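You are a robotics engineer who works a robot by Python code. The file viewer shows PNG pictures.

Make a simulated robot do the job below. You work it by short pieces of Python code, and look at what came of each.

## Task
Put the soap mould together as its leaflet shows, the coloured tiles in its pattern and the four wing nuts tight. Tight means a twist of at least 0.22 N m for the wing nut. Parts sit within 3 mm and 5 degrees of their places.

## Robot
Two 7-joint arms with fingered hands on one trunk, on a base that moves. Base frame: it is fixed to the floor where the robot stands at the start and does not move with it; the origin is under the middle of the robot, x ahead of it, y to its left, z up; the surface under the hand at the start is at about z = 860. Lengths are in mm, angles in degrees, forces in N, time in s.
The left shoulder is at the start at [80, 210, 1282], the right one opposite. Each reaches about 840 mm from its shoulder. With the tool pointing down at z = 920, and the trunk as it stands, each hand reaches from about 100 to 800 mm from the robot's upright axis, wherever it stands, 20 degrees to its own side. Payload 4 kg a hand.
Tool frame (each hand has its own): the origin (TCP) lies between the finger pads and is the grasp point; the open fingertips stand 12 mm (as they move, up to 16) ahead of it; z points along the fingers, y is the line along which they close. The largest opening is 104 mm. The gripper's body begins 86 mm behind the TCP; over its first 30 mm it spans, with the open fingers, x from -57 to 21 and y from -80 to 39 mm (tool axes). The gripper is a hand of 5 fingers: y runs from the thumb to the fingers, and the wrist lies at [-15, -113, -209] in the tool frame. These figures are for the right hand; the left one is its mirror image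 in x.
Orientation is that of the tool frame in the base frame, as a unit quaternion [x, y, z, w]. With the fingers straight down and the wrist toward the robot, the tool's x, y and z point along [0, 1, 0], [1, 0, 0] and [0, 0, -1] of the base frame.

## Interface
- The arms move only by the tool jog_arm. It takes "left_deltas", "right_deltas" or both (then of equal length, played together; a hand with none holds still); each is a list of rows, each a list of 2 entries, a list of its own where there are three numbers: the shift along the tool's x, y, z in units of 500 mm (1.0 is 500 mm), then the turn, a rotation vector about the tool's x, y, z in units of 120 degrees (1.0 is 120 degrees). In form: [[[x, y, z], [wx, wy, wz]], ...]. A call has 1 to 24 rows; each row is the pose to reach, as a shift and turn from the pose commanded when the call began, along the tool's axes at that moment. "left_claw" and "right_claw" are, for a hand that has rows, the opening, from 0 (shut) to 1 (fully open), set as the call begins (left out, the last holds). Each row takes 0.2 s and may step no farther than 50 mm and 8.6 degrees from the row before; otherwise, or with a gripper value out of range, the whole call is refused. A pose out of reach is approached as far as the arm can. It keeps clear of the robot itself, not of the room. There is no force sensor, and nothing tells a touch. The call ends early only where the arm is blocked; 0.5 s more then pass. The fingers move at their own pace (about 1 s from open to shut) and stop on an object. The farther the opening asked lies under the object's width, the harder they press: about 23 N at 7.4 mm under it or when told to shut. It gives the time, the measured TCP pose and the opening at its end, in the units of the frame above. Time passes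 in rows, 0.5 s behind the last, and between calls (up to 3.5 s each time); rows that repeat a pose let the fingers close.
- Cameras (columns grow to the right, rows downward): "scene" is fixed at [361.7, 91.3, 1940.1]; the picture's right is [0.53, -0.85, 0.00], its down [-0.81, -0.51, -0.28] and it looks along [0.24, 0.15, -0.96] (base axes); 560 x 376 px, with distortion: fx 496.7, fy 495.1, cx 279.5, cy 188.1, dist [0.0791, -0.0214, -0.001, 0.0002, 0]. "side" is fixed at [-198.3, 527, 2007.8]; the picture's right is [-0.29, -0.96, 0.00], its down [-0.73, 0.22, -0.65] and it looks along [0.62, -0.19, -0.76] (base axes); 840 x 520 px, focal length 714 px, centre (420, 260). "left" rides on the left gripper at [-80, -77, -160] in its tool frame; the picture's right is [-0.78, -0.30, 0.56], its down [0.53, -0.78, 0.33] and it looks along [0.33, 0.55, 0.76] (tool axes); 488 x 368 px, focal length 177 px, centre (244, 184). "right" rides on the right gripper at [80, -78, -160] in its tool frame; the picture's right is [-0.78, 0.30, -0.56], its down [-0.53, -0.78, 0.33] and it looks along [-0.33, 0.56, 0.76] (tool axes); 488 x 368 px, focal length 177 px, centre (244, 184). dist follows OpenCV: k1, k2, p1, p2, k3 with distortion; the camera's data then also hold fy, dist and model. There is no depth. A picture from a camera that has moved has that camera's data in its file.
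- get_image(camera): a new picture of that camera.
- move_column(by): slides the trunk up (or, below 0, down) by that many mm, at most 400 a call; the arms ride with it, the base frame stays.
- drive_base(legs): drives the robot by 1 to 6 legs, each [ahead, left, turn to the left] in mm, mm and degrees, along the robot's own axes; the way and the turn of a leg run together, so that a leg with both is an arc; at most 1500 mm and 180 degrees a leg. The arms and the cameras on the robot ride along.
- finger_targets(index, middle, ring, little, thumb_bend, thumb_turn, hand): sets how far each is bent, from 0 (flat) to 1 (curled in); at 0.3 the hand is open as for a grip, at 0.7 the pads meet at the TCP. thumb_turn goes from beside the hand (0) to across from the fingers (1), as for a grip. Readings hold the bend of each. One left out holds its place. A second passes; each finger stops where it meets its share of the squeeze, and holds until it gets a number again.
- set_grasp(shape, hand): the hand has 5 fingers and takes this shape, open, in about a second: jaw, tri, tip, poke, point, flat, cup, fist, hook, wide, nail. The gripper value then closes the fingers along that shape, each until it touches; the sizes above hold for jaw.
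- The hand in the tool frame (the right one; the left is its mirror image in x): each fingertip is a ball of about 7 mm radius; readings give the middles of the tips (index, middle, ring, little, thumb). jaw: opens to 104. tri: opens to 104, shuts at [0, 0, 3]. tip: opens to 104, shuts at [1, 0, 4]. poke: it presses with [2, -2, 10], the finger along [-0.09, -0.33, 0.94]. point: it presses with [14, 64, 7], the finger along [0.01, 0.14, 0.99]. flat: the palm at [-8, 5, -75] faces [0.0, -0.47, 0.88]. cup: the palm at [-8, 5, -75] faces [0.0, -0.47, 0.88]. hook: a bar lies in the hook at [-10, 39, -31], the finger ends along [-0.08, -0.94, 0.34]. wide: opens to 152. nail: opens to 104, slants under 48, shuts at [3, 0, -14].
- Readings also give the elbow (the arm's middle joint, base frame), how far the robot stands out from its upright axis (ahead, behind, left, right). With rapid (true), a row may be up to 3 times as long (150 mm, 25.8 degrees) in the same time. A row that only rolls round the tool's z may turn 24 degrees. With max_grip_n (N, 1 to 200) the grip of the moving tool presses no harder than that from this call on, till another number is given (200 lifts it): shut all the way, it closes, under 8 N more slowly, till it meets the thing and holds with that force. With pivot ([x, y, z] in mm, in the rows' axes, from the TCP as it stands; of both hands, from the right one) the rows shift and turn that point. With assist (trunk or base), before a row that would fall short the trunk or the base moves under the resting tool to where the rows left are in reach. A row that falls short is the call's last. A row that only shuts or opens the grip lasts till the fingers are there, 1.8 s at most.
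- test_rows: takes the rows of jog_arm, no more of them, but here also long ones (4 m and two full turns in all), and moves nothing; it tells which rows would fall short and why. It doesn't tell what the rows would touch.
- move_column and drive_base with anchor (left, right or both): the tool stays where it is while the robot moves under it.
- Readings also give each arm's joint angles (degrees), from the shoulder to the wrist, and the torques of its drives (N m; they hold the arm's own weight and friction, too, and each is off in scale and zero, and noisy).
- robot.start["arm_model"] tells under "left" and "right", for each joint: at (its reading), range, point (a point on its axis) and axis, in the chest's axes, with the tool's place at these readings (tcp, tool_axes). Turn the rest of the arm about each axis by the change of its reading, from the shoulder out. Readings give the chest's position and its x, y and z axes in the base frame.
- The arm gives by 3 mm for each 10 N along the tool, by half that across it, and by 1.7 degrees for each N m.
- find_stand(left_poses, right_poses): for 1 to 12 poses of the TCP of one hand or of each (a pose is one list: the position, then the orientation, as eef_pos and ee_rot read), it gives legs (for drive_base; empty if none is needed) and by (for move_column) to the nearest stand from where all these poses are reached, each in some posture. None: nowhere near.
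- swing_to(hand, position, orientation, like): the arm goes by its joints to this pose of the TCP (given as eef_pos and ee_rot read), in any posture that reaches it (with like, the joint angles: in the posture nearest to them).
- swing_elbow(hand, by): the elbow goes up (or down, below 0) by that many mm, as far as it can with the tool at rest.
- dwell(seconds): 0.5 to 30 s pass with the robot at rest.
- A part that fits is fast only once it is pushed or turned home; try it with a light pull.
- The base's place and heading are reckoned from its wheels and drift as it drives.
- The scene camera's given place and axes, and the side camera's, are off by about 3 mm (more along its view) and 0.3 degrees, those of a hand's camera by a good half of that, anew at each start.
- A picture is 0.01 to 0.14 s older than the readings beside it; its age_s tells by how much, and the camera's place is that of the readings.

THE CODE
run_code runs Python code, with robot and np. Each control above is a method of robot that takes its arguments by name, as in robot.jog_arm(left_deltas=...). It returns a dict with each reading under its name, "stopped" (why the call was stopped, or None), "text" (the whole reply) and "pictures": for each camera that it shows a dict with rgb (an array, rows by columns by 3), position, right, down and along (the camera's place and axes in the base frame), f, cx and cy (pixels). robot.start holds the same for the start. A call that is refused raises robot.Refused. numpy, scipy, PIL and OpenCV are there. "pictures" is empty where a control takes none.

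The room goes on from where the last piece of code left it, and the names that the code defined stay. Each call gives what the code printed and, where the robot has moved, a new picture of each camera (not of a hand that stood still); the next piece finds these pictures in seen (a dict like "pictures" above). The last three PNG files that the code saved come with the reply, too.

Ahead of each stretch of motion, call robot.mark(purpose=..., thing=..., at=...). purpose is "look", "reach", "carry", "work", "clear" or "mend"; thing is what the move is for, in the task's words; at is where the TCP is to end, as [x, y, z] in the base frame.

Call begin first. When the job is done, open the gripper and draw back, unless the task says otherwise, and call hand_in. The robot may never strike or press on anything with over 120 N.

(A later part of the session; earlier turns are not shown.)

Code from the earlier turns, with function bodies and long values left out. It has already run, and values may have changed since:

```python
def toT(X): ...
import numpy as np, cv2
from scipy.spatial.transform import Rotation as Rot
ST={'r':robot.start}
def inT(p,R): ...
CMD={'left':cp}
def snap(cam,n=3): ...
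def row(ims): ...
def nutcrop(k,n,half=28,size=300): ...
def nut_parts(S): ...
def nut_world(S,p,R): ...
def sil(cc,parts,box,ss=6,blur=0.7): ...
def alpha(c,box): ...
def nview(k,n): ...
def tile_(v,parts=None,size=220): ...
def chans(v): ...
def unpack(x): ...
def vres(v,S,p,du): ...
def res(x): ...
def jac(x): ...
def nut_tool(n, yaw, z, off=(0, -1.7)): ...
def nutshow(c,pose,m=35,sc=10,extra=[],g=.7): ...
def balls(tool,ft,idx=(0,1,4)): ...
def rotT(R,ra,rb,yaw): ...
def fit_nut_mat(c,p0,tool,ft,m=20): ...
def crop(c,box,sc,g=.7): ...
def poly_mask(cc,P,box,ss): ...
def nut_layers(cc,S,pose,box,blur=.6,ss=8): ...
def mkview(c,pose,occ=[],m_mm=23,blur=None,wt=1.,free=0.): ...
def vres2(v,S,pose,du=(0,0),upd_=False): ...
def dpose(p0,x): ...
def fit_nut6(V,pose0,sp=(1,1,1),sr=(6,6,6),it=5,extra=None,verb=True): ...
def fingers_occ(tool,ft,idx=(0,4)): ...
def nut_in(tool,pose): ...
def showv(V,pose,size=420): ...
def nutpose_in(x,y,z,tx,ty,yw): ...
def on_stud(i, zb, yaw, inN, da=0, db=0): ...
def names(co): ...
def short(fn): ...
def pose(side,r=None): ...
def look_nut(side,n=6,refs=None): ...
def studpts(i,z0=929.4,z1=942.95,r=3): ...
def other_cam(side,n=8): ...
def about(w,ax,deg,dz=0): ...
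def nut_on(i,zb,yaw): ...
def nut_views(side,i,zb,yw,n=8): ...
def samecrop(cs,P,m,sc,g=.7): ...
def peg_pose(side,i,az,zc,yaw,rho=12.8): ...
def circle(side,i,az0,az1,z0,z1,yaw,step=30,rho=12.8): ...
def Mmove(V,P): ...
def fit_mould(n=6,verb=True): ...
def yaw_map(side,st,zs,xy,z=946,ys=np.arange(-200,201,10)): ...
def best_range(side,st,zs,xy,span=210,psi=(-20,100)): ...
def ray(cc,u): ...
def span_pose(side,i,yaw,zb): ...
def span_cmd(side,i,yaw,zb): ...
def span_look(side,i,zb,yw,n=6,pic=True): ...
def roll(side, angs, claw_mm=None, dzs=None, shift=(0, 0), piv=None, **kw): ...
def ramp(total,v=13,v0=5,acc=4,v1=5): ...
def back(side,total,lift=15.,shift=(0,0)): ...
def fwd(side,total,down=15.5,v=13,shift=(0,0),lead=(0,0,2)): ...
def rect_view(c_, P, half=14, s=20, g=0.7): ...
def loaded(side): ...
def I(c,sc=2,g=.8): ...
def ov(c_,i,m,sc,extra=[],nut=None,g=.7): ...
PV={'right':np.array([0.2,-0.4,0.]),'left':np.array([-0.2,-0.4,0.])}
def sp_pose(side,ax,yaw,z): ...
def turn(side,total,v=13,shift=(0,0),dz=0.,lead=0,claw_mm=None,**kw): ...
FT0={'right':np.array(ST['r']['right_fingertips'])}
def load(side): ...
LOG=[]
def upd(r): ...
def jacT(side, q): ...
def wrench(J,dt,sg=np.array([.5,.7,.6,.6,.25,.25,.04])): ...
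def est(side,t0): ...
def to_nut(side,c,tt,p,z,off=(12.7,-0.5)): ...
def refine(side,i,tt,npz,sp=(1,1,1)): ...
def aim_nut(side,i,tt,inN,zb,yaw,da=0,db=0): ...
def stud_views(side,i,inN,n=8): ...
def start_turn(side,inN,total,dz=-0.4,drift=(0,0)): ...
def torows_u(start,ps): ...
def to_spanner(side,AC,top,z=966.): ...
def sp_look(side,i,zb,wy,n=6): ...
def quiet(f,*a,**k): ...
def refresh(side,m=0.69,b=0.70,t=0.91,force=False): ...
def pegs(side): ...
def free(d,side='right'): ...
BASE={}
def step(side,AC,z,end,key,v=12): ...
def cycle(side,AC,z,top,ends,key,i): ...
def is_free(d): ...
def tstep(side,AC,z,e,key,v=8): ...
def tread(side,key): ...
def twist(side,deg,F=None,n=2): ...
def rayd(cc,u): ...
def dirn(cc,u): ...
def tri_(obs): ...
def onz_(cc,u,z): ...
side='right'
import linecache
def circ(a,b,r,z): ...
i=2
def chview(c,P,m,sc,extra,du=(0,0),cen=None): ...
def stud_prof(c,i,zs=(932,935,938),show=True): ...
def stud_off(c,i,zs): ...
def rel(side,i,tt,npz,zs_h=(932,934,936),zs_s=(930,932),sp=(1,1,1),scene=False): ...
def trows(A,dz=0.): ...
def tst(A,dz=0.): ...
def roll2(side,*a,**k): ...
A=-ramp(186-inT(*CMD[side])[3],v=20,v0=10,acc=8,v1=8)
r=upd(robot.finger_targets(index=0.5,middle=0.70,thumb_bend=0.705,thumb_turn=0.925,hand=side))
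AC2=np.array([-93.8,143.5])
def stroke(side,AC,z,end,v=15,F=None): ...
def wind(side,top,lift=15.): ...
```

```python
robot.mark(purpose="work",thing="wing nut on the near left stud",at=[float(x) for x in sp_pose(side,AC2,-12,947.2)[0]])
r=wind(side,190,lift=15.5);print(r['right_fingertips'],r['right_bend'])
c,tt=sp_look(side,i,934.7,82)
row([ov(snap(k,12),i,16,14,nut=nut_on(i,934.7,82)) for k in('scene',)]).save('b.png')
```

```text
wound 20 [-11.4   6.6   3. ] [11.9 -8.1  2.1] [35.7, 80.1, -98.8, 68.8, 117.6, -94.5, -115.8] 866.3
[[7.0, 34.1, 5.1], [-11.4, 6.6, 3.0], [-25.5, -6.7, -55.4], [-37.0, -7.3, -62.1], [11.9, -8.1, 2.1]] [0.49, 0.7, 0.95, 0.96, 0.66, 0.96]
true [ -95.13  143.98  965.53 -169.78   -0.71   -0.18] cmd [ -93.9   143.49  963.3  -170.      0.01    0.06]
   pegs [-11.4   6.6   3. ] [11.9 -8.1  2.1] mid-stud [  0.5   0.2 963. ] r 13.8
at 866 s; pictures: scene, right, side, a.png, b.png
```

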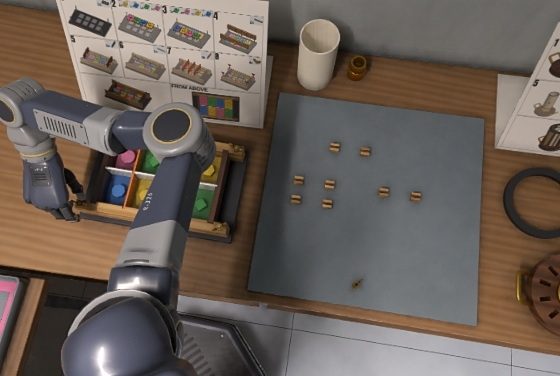

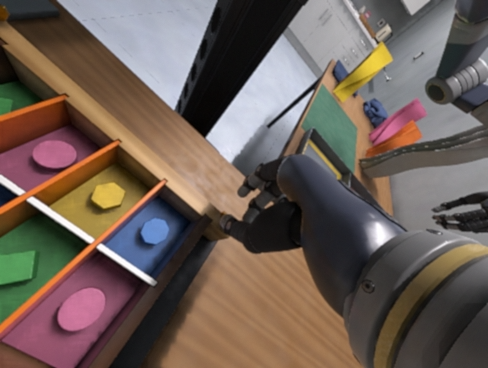

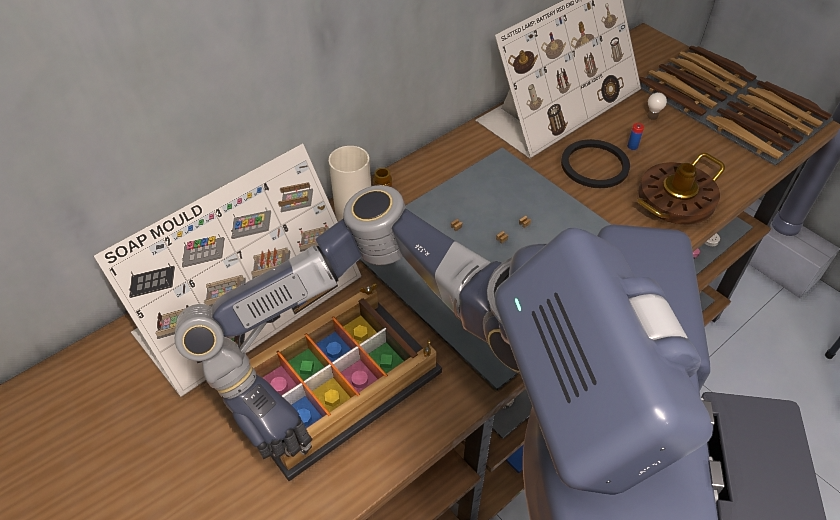

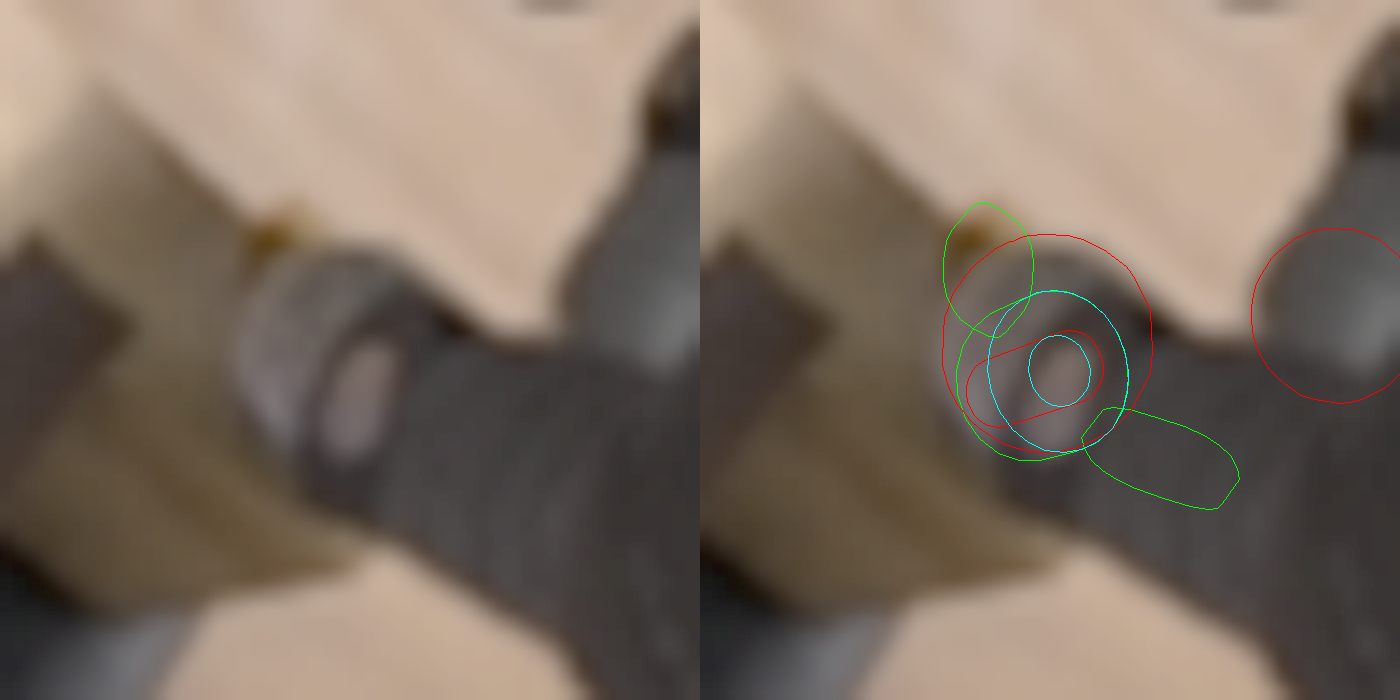

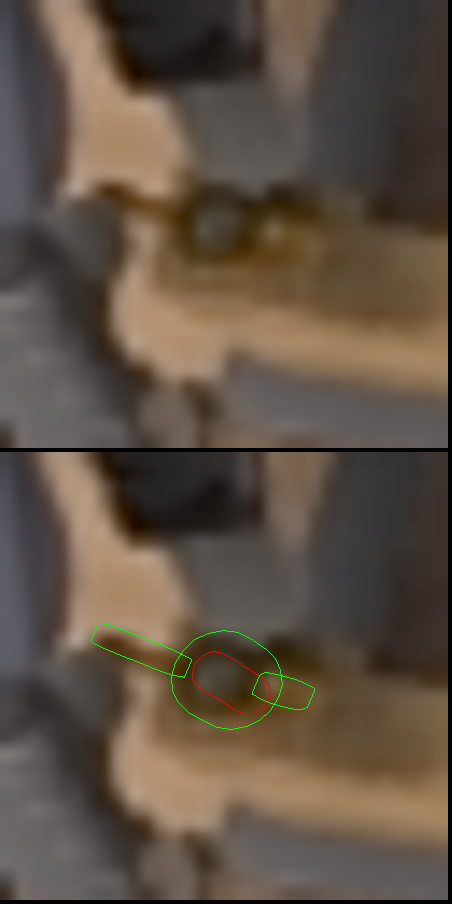

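```python
def pegs_ok(tol=3.0):
    m,t=pegs(side);return np.abs(m-[-11,7.5,3.3]).max()<tol and np.abs(t-[10.8,-8.3,2.6]).max()<tol
def half(AC,z,top,end,key,first=False):
    if not first: wind(side,top,lift=15.5)
    if not pegs_ok():
        r=upd(robot.finger_targets(middle=0.70,thumb_bend=0.705,thumb_turn=0.925,hand=side));FT0[side]=np.array(r[side+'_fingertips']);print('   refreshed',pegs(side))
        if not pegs_ok(3.4): print('fingers off');return False
    d=stroke(side,AC,z,end);m,t=pegs(side);print('      pegs',m,t);BASE[key].append((end,np.array(ST['r']['right_joint torques'])))
    return pegs_ok(4.0) and max(map(abs,d['off']))<2.8 and ST['r']['right_joint torques'][6]<0.16
NST=1
for k,z in enumerate((947.2,946.6,946.0)):
    ok=half(AC2,z,190,-10,2,first=(k==0));NST+=1
    if not ok: break
print(NST);c,tt=sp_look(side,i,935.4-0.7*NST,84)
```

```text
yaw -10.0 {'give': 2.7, 'lag': 0.15, 'off': [0.4, 0.9, 0.2], 'tilt': [0.16, -0.05]} d finger [0.5 0.9 0. ] d thumb [ 1.2 -1.8 -0.2] tau [-0.66, 7.04, 2.08, 2.67, -0.69, -0.45, -0.02]
      pegs [-10.9   7.5   3. ] [13.1 -9.9  1.9]
   wound 20 [-10.8   7.2   2.4] [12.8 -7.8  1.8] [36.0, 80.1, -98.4, 69.1, 117.3, -94.4, -115.6] 873.5
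   yaw -10.0 {'give': 1.9, 'lag': 0.06, 'off': [-1.2, 2.2, 0.3], 'tilt': [0.19, 0.36]} d finger [0.3 0.8 0.6] d thumb [ 0.1 -1.1  0.2] tau [-0.87, 6.95, 2.12, 2.36, -0.76, -0.33, -0.07]
      pegs [-10.5   8.    3. ] [12.9 -8.9  2. ]
   wound 20 [-10.7   5.7   2.4] [14.  -7.3  1. ] [35.8, 79.6, -98.3, 68.7, 116.7, -94.4, -115.7] 880.8
   refreshed (array([-11.5,   5.9,   2.5]), array([12. , -6.9,  3.4]))
   yaw -10.0 {'give': 9.9, 'lag': -0.1, 'off': [-0.2, 0.0, 0.6], 'tilt': [0.16, -0.05]} d finger [0.7 3.4 2.7] d thumb [-1.2 -6.5  1.5] tau [-0.41, 6.38, 1.7, 2.9, -0.21, -0.37, -0.12]
      pegs [-10.8   9.3   5.2] [ 10.8 -13.4   4.9]
4
true [-96.09 143.52 946.    -9.74   0.34  -0.35] cmd [-93.7  143.5  946.   -10.     0.01   0.06]
   pegs [-10.8   9.3   5.2] [ 10.8 -13.4   4.9] mid-stud [ -3.2   0.2 940.9] r 15.7
at 886 s; pictures: scene, right, side, a.png
```

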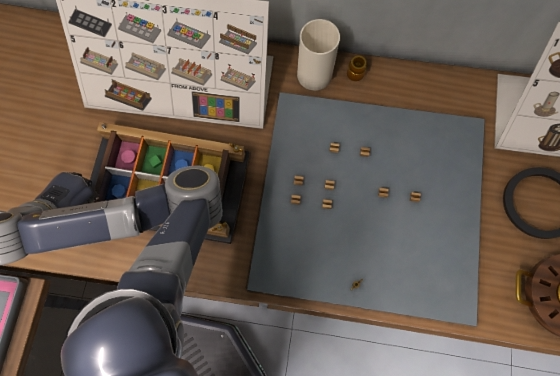

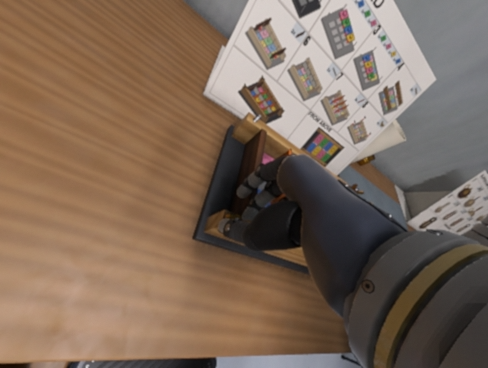

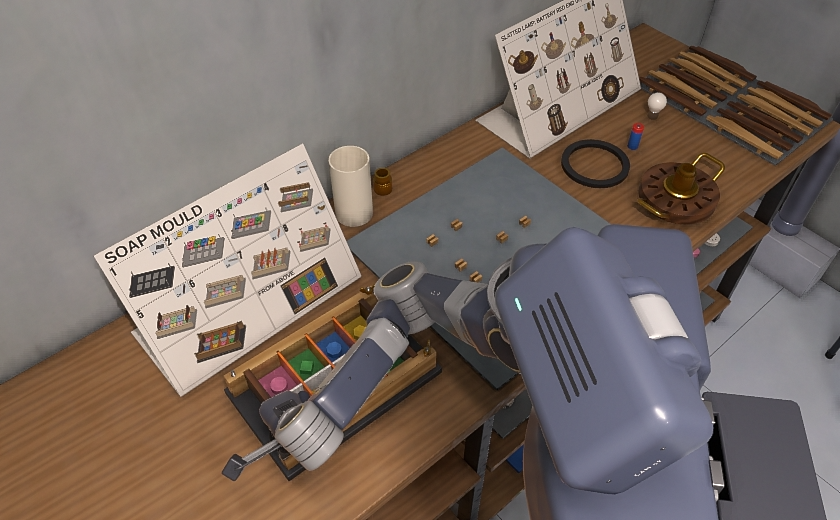

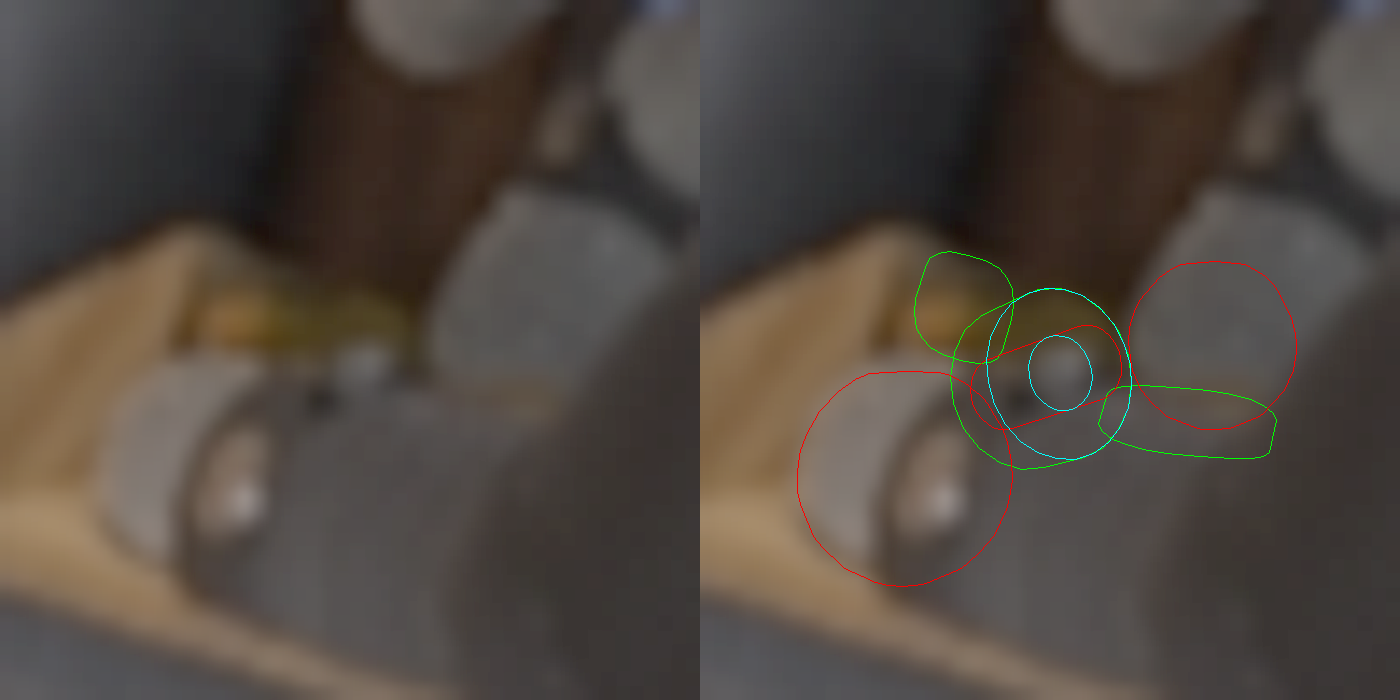

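```python
r=wind(side,206,lift=16);print(r['right_fingertips'],r['right_bend'])
c,tt=sp_look(side,i,932.6,96)
s,d_=fit_mould()
row([ov(snap(k,16),i,14,16,nut=nut_on(i,z_,96)) for k,z_ in(('scene',932.6),('scene',929.5),('side',932.6))]).save('b.png')
```

```text
wound 20 [-11.5   7.5   4.5] [ 10.8 -13.4   4.9] [30.1, 81.0, -100.4, 65.5, 115.0, -100.1, -128.2] 888.9
[[7.0, 34.1, 5.1], [-11.5, 7.5, 4.5], [-25.5, -6.7, -55.4], [-37.0, -7.3, -62.1], [10.8, -13.4, 4.9]] [0.49, 0.68, 0.95, 0.96, 0.71, 0.95]
true [ -94.46  144.68  964.46 -153.64   -0.55    0.13] cmd [ -93.89  143.46  962.   -154.      0.01    0.06]
   pegs [-11.5   7.5   4.5] [ 10.8 -13.4   4.9] mid-stud [  2.8   2.7 959.7] r 15.3
mould [-3.42 -2.16 -1.39] change [-0.14  0.23 -0.03]
at 889 s; pictures: scene, right, side, a.png, b.png
```

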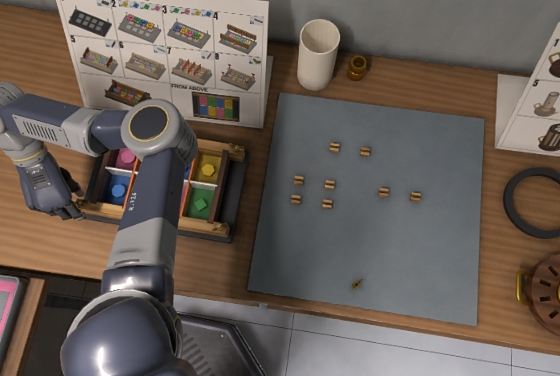

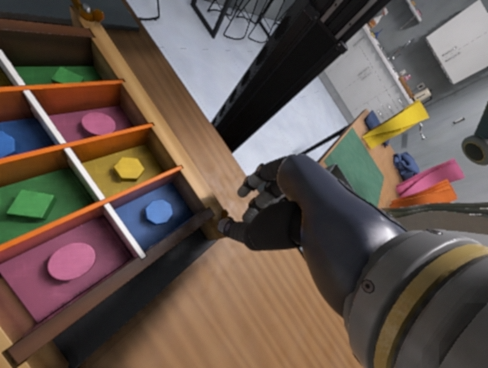

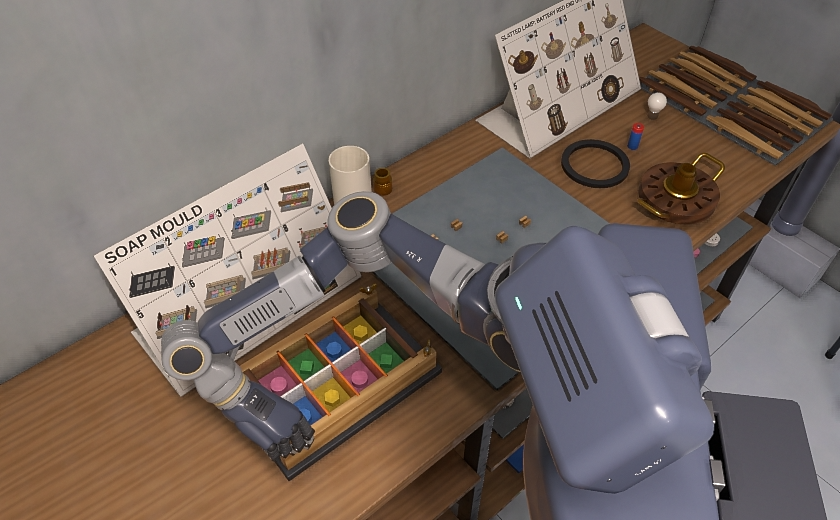

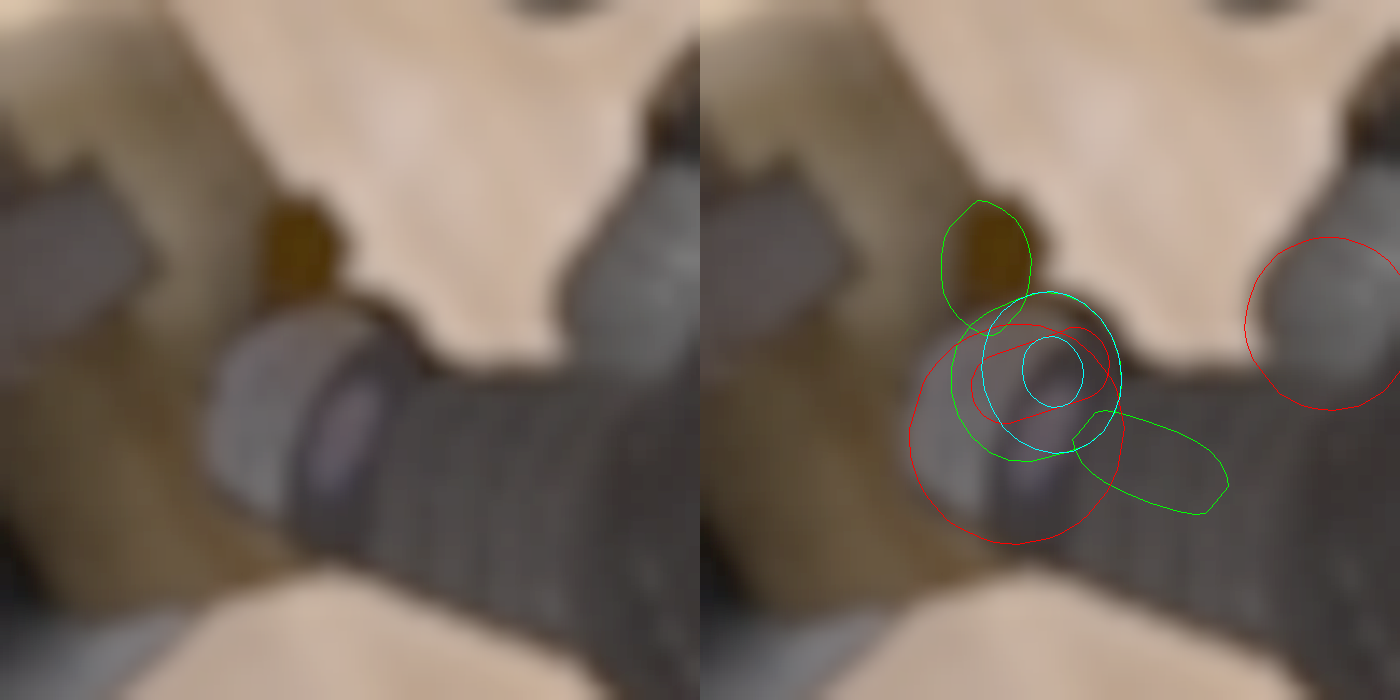

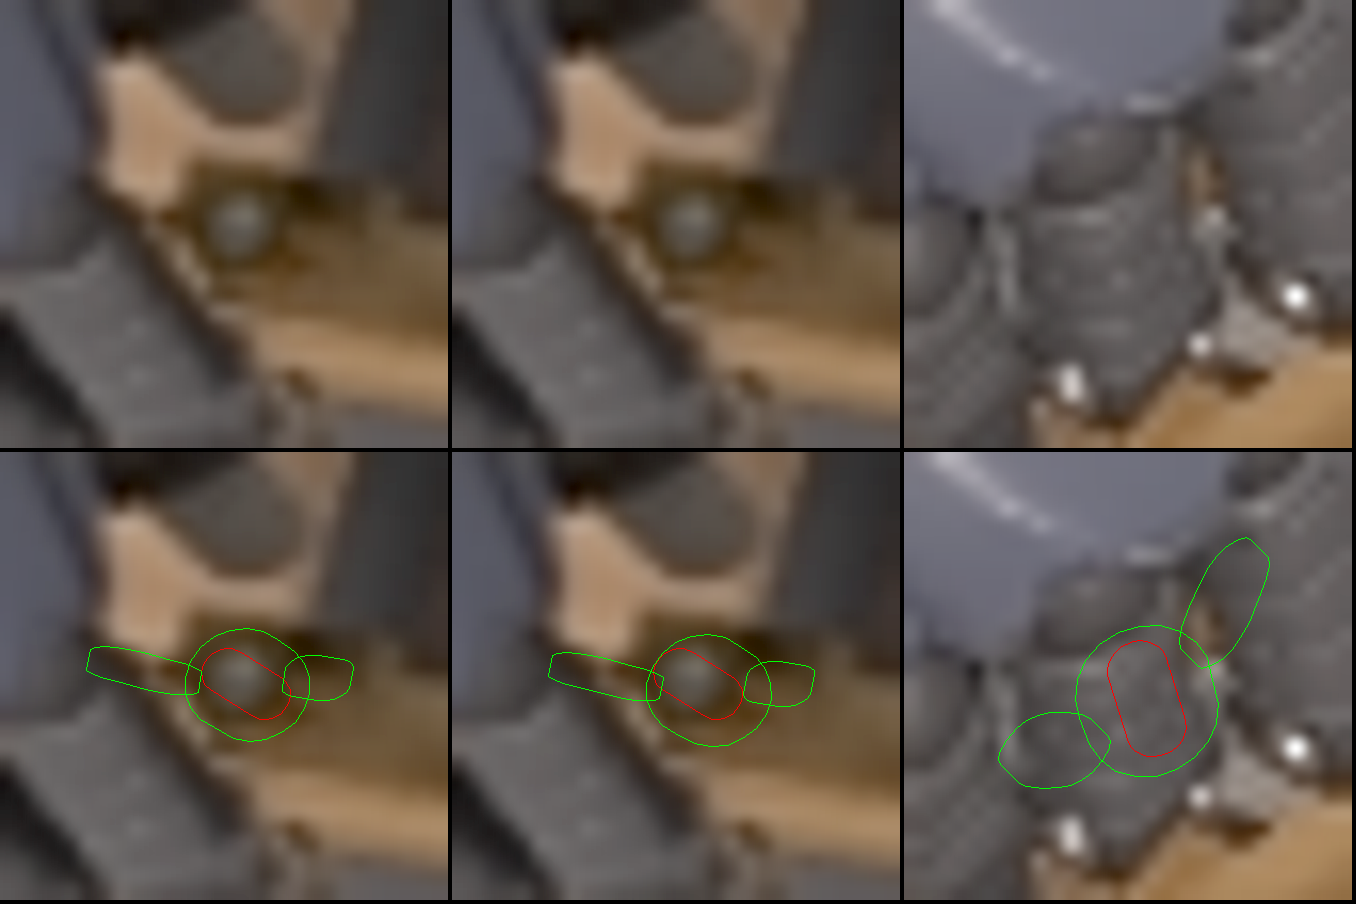

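```python
r=upd(robot.finger_targets(middle=0.70,thumb_bend=0.705,thumb_turn=0.925,hand=side));FT0[side]=np.array(r[side+'_fingertips']);print(pegs(side),r['right_bend'])
def st2(AC,z,e,key,v=13):
    d=stroke(side,AC,z,e,v=v);m,t=pegs(side);r=ST['r'];tau=np.array(r[side+'_joint torques']);print('      pegs',m,t,'ysep',round(m[1]-t[1],1),r['right_joint angles'])
    d.update(ysep=m[1]-t[1],tau=tau,end=e);return d
if pegs_ok(3.4):
    for e in (160,100,40,-10):
        d=st2(AC2,945.6,e,2)
        if d['ysep']>22.5 or d['tau'][6]>0.16 or max(map(abs,d['off']))>2.8: break
        BASE[2].append((e,d['tau']))
        if e==100: s100=snap('side',12)
    c,tt=sp_look(side,i,932,e+95)
    if e<=100: ov(s100,i,14,16,nut=nut_on(i,932.2,195)).save('b.png')
```

```text
(array([-11.5,   6.8,   4.4]), array([ 10.8, -13.4,   4.9])) [0.49, 0.7, 0.95, 0.96, 0.71, 0.95]
at 890 s; pictures: scene, side
```

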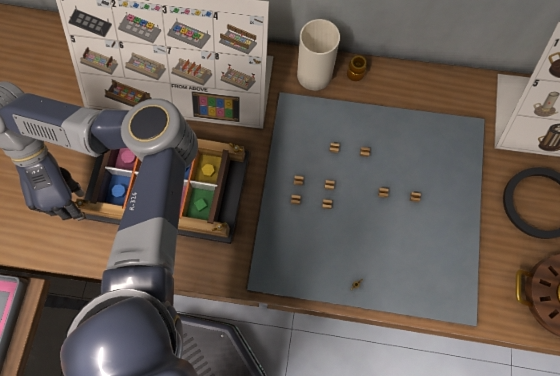

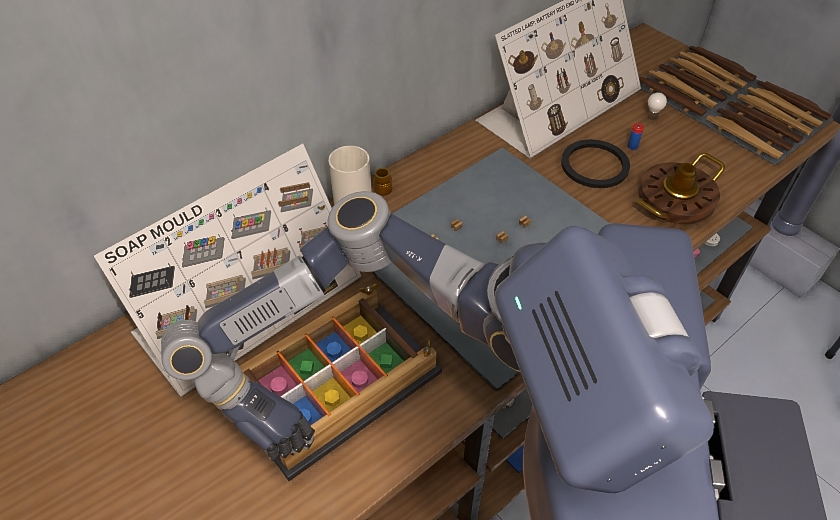

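```python
r=upd(robot.finger_targets(thumb_bend=0.73,thumb_turn=0.93,hand=side));FT0[side]=np.array(r[side+'_fingertips']);print(pegs(side),r['right_bend'])
c,tt=sp_look(side,i,932.6,96)
```

```text
(array([-11.5,   6.8,   4.4]), array([10.6, -4.4,  1.5])) [0.49, 0.7, 0.95, 0.96, 0.72, 0.96]
true [ -94.46  144.82  964.35 -153.92   -0.42    0.07] cmd [ -93.89  143.46  962.   -154.      0.01    0.06]
   pegs [-11.5   6.8   4.4] [10.6 -4.4  1.5] mid-stud [ -0.8   0.8 961.4] r 12.5
at 891 s; pictures: scene, right, side, a.png
```

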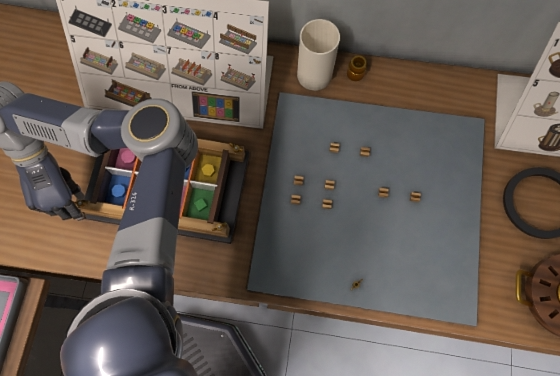

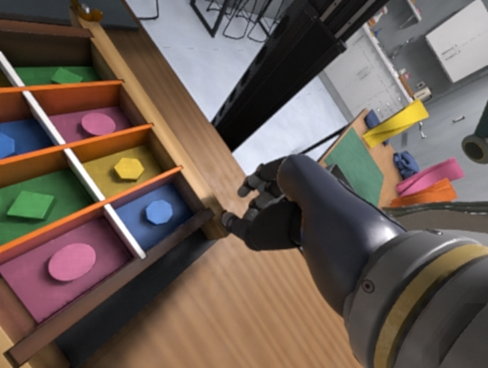

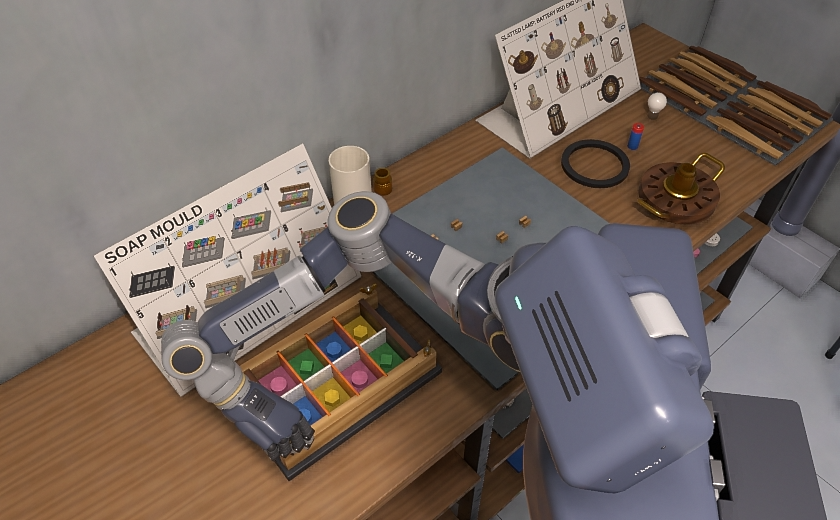

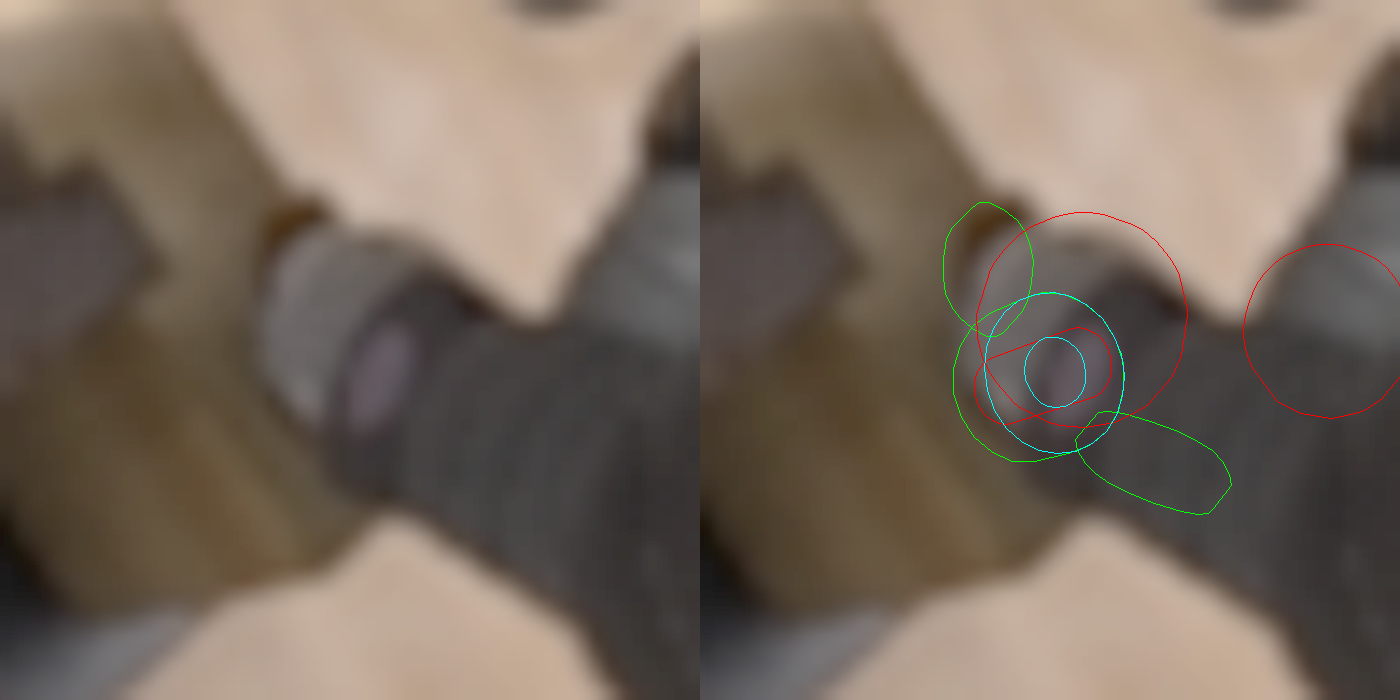

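```python
for e in (160,100,40,-10):
    d=st2(AC2,945.6,e,2)
    if d['ysep']>22.5 or d['tau'][6]>0.16 or max(map(abs,d['off']))>2.8: break
    BASE[2].append((e,d['tau']))
    if e==100: s100=snap('side',12)
c,tt=sp_look(side,i,932,e+90)
if e<=100: ov(s100,i,14,16,nut=nut_on(i,932.2,190)).save('b.png')
```

```text
yaw 160.0 {'give': 2.9, 'lag': -0.1, 'off': [1.6, -0.1, 0.4], 'tilt': [-0.02, -0.26]} d finger [ 0.6  1.2 -0.5] d thumb [ 2.  -1.7  0.4] tau [-0.69, 8.77, 3.24, 1.51, 1.25, -0.27, -0.05]
      pegs [-10.9   8.    3.9] [12.6 -6.1  1.9] ysep 14.1 [47.0, 77.0, -99.5, 77.4, 116.9, -77.6, -93.2]
   yaw 100.0 {'give': 1.4, 'lag': -0.0, 'off': [-0.4, 0.3, -0.0], 'tilt': [-0.01, -0.11]} d finger [ 1.4 -0.3 -0.6] d thumb [ 2.  -1.7  0.4] tau [-1.18, 6.68, 3.86, 1.24, 0.52, 1.0, -0.06]
      pegs [-10.1   6.5   3.8] [12.6 -6.1  1.9] ysep 12.6 [62.9, 83.9, -112.6, 104.0, 92.3, -34.5, -22.9]
   yaw 40.0 {'give': 2.4, 'lag': -0.1, 'off': [0.5, -0.2, 0.6], 'tilt': [-0.18, 0.14]} d finger [ 1.4 -0.3 -0.6] d thumb [ 2.2 -2.7  0.4] tau [-0.87, 6.43, 3.4, 2.22, -1.08, 0.38, -0.04]
      pegs [-10.1   6.5   3.8] [12.8 -7.1  1.9] ysep 13.6 [60.1, 63.5, -107.1, 118.2, 24.3, -74.0, 70.3]
   yaw -10.0 {'give': 5.2, 'lag': -0.1, 'off': [-0.0, 0.6, 0.5], 'tilt': [-0.05, -0.16]} d finger [ 1.2  1.3 -0.6] d thumb [ 1.  -3.9  0.1] tau [-0.17, 7.54, 2.47, 2.72, -1.05, -0.15, 0.04]
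      pegs [-10.3   8.1   3.8] [11.6 -8.3  1.6] ysep 16.4 [36.6, 50.8, -90.5, 106.9, 16.3, -115.3, 107.8]
true [-95.71 143.03 946.26  -9.59  -0.01  -0.2 ] cmd [-93.7  143.48 945.6  -10.     0.01   0.06]
   pegs [-10.3   8.1   3.8] [11.6 -8.3  1.6] mid-stud [ -0.8  -0.2 943.6] r 13.7
at 898 s; pictures: scene, right, side, a.png, b.png
```

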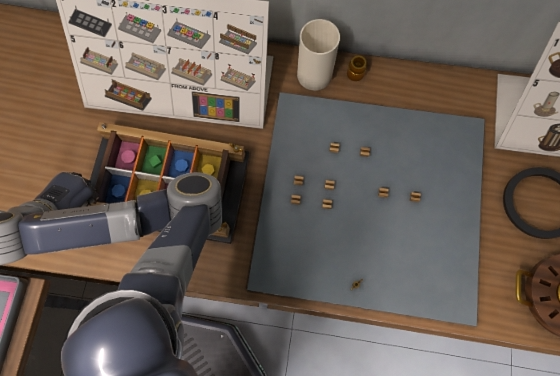

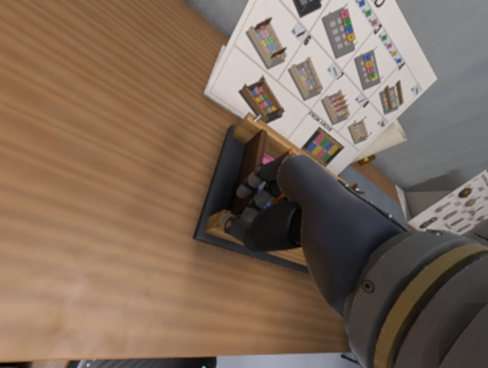

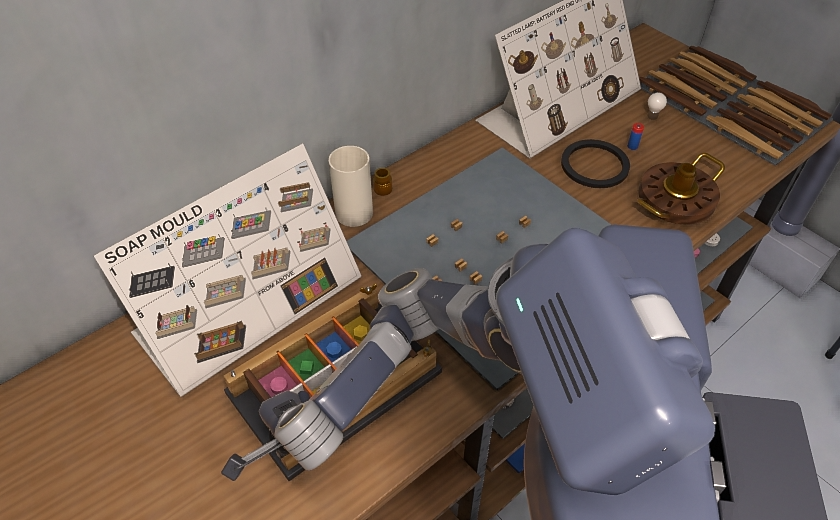

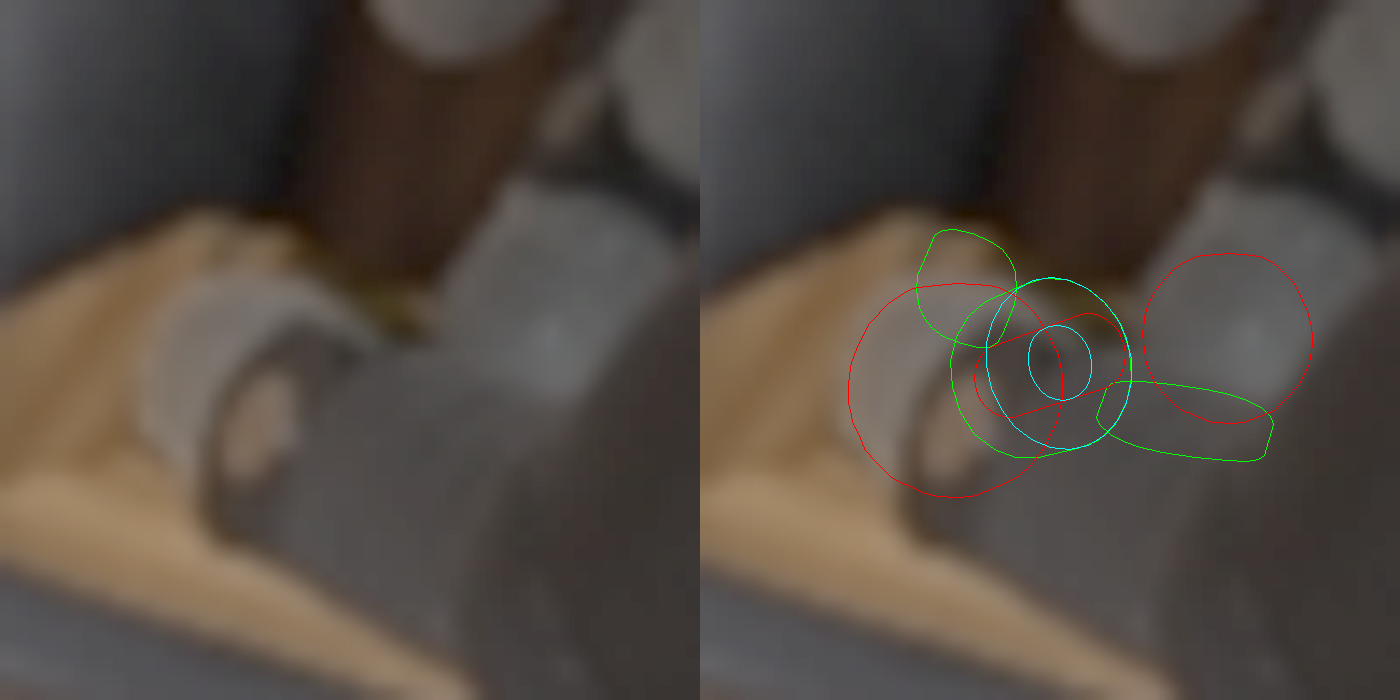

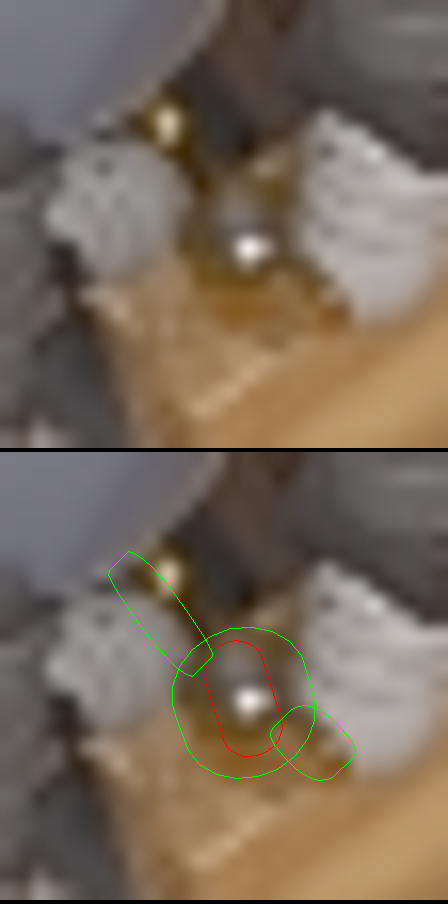

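```python
def cyc(AC,z,top,ends,key):
    wind(side,top,lift=15.5)
    m,t=pegs(side)
    if np.linalg.norm(t[:2])>15.5 or np.linalg.norm(t[:2])<11.5 or t[1]>-4 or t[1]<-11 or np.abs(m-[-11,7,3.5]).max()>3: print('fingers off');return None
    for e in ends:
        d=st2(AC,z,e,key);d['free']=not(d['ysep']>20.5 or d['tau'][6]>0.16 or max(map(abs,d['off']))>2.8)
        if not d['free']: break
        BASE[key].append((e,d['tau']))
    return d
NST=5
for z,ends in((945.0,(115,55,-10)),(944.4,(130,85,40,-10))):
    robot.mark(purpose="work",thing="wing nut on the near left stud",at=[float(x) for x in sp_pose(side,AC2,-10,z)[0]])
    d=cyc(AC2,z,186,ends,2);NST+=1
    if d is None or not d['free']: break
e=inT(*CMD[side])[3];print(NST,e);c,tt=sp_look(side,i,931,e+88)
```

```text
wound 20 [-10.3   7.3   3.9] [13.9 -3.9  1.6] [37.3, 78.2, -96.8, 69.5, 115.7, -93.5, -112.4] 900.9
fingers off
6 -174.000009688456
true [ -94.28  144.55  962.94 -174.02   -0.6     0.04] cmd [ -93.9   143.47  961.1  -174.      0.01    0.06]
   pegs [-10.3   7.3   3.9] [13.9 -3.9  1.6] mid-stud [ -0.9  -1.3 960.2] r 13.4
at 901 s; pictures: scene, right, side, a.png
```

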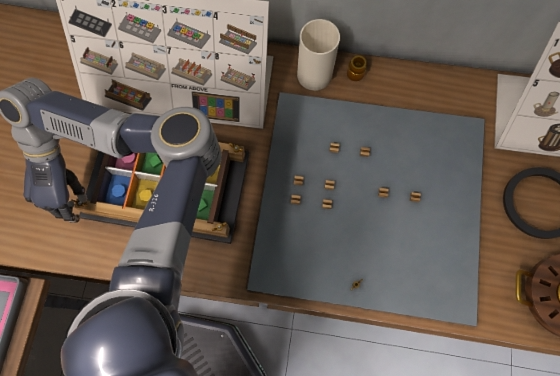

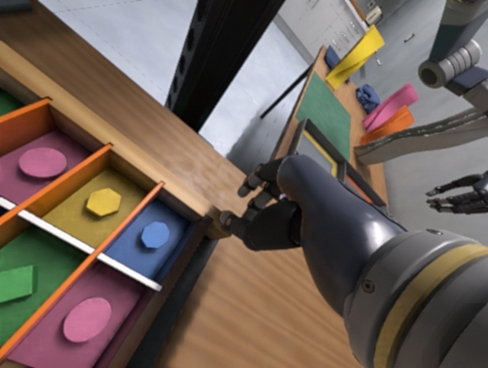

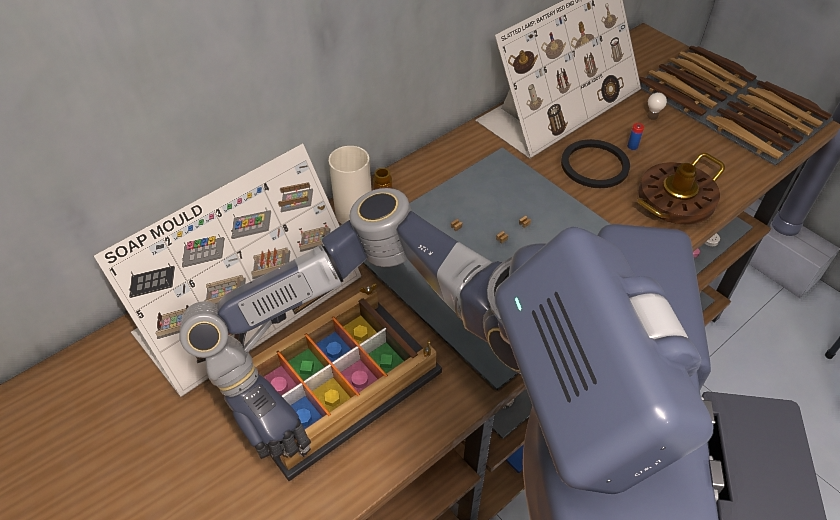

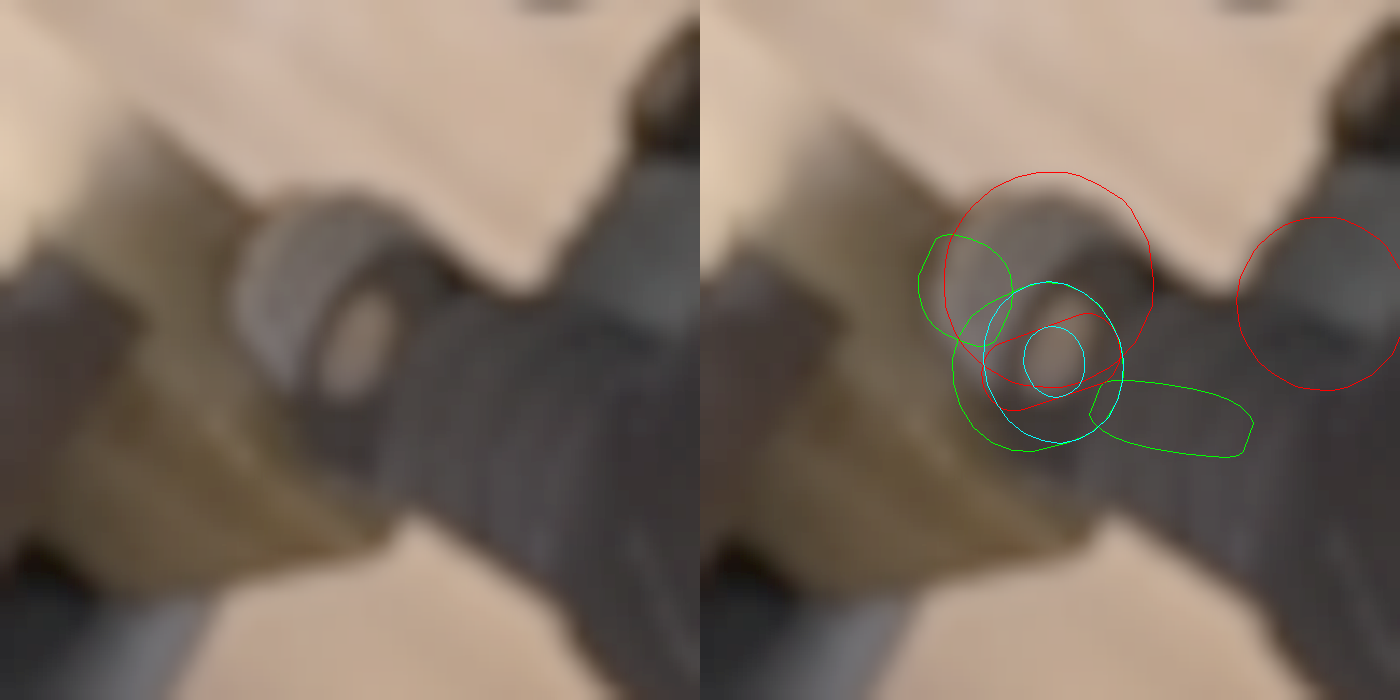

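```python
def thumb_ok():
    m,t=pegs(side);return 11.5<np.linalg.norm(t[:2])<15.5 and -11<t[1]<-5 and np.abs(m-[-11,7,3.5]).max()<3
def cyc(AC,z,top,ends,key,wound=False):
    if not wound: wind(side,top,lift=15.5)
    if not thumb_ok():
        tb=0.712 if pegs(side)[1][1]>-8 else 0.725
        r=upd(robot.finger_targets(middle=0.70,thumb_bend=tb,thumb_turn=0.93,hand=side));FT0[side]=np.array(r[side+'_fingertips']);print('   set',pegs(side),r['right_bend'])
    if not thumb_ok(): print('fingers off');return None
    for e in ends:
        d=st2(AC,z,e,key);d['free']=not(d['ysep']>20.5 or d['tau'][6]>0.16 or max(map(abs,d['off']))>2.8)
        if not d['free']: break
        BASE[key].append((e,d['tau']))
    return d
NST=5
for z,ends in((945.0,(115,55,-10)),(944.4,(130,85,40,-10))):
    robot.mark(purpose="work",thing="wing nut on the near left stud",at=[float(x) for x in sp_pose(side,AC2,-10,z)[0]])
    d=cyc(AC2,z,188,ends,2,wound=(NST==5));NST+=1
    if d is None or not d['free']: break
e=inT(*CMD[side])[3];print(NST,e);c,tt=sp_look(side,i,931,e+88)
```

```text
set (array([-10.3,   7.3,   3.9]), array([10.8, -7.7,  2.3])) [0.49, 0.7, 0.95, 0.96, 0.71, 0.96]
   yaw 115.0 {'give': 5.0, 'lag': -0.24, 'off': [0.1, -0.0, -0.2], 'tilt': [-0.23, 0.11]} d finger [-0.6  1.6  0.8] d thumb [ 0.1 -3.4  2. ] tau [0.03, 7.54, 3.57, 1.64, 0.42, 0.66, -0.03]
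      pegs [-10.9   8.9   4.7] [ 10.9 -11.1   4.3] ysep 20.0 [62.7, 75.7, -104.1, 97.3, 100.5, -49.7, -47.0]
   yaw 55.0 {'give': 5.0, 'lag': 0.02, 'off': [0.3, -0.2, -0.5], 'tilt': [0.11, 0.2]} d finger [-0.6  1.6  0.8] d thumb [ 0.1 -3.4  2. ] tau [-0.68, 5.78, 3.25, 2.45, -0.75, 0.44, -0.02]
      pegs [-10.9   8.9   4.7] [ 10.9 -11.1   4.3] ysep 20.0 [65.7, 65.2, -107.3, 117.3, 31.9, -61.3, 51.2]
   yaw -10.0 {'give': 7.3, 'lag': -0.1, 'off': [0.5, -0.0, -0.3], 'tilt': [0.0, 0.0]} d finger [-0.6  1.6  0.8] d thumb [ 0.  -5.7  3.2] tau [-1.07, 6.93, 2.17, 3.07, -0.63, -0.2, -0.07]
      pegs [-10.9   8.9   4.7] [ 10.8 -13.4   5.5] ysep 22.3 [36.7, 51.3, -91.1, 107.0, 16.8, -115.1, 108.5]
6 -9.999987577942274
true [-95.48 143.35 944.91  -9.72   0.24  -0.19] cmd [-93.7  143.48 945.   -10.     0.01   0.06]
   pegs [-10.9   8.9   4.7] [ 10.8 -13.4   5.5] mid-stud [ -2.8  -0.3 939.8] r 15.6
at 907 s; pictures: scene, right, side, a.png
```

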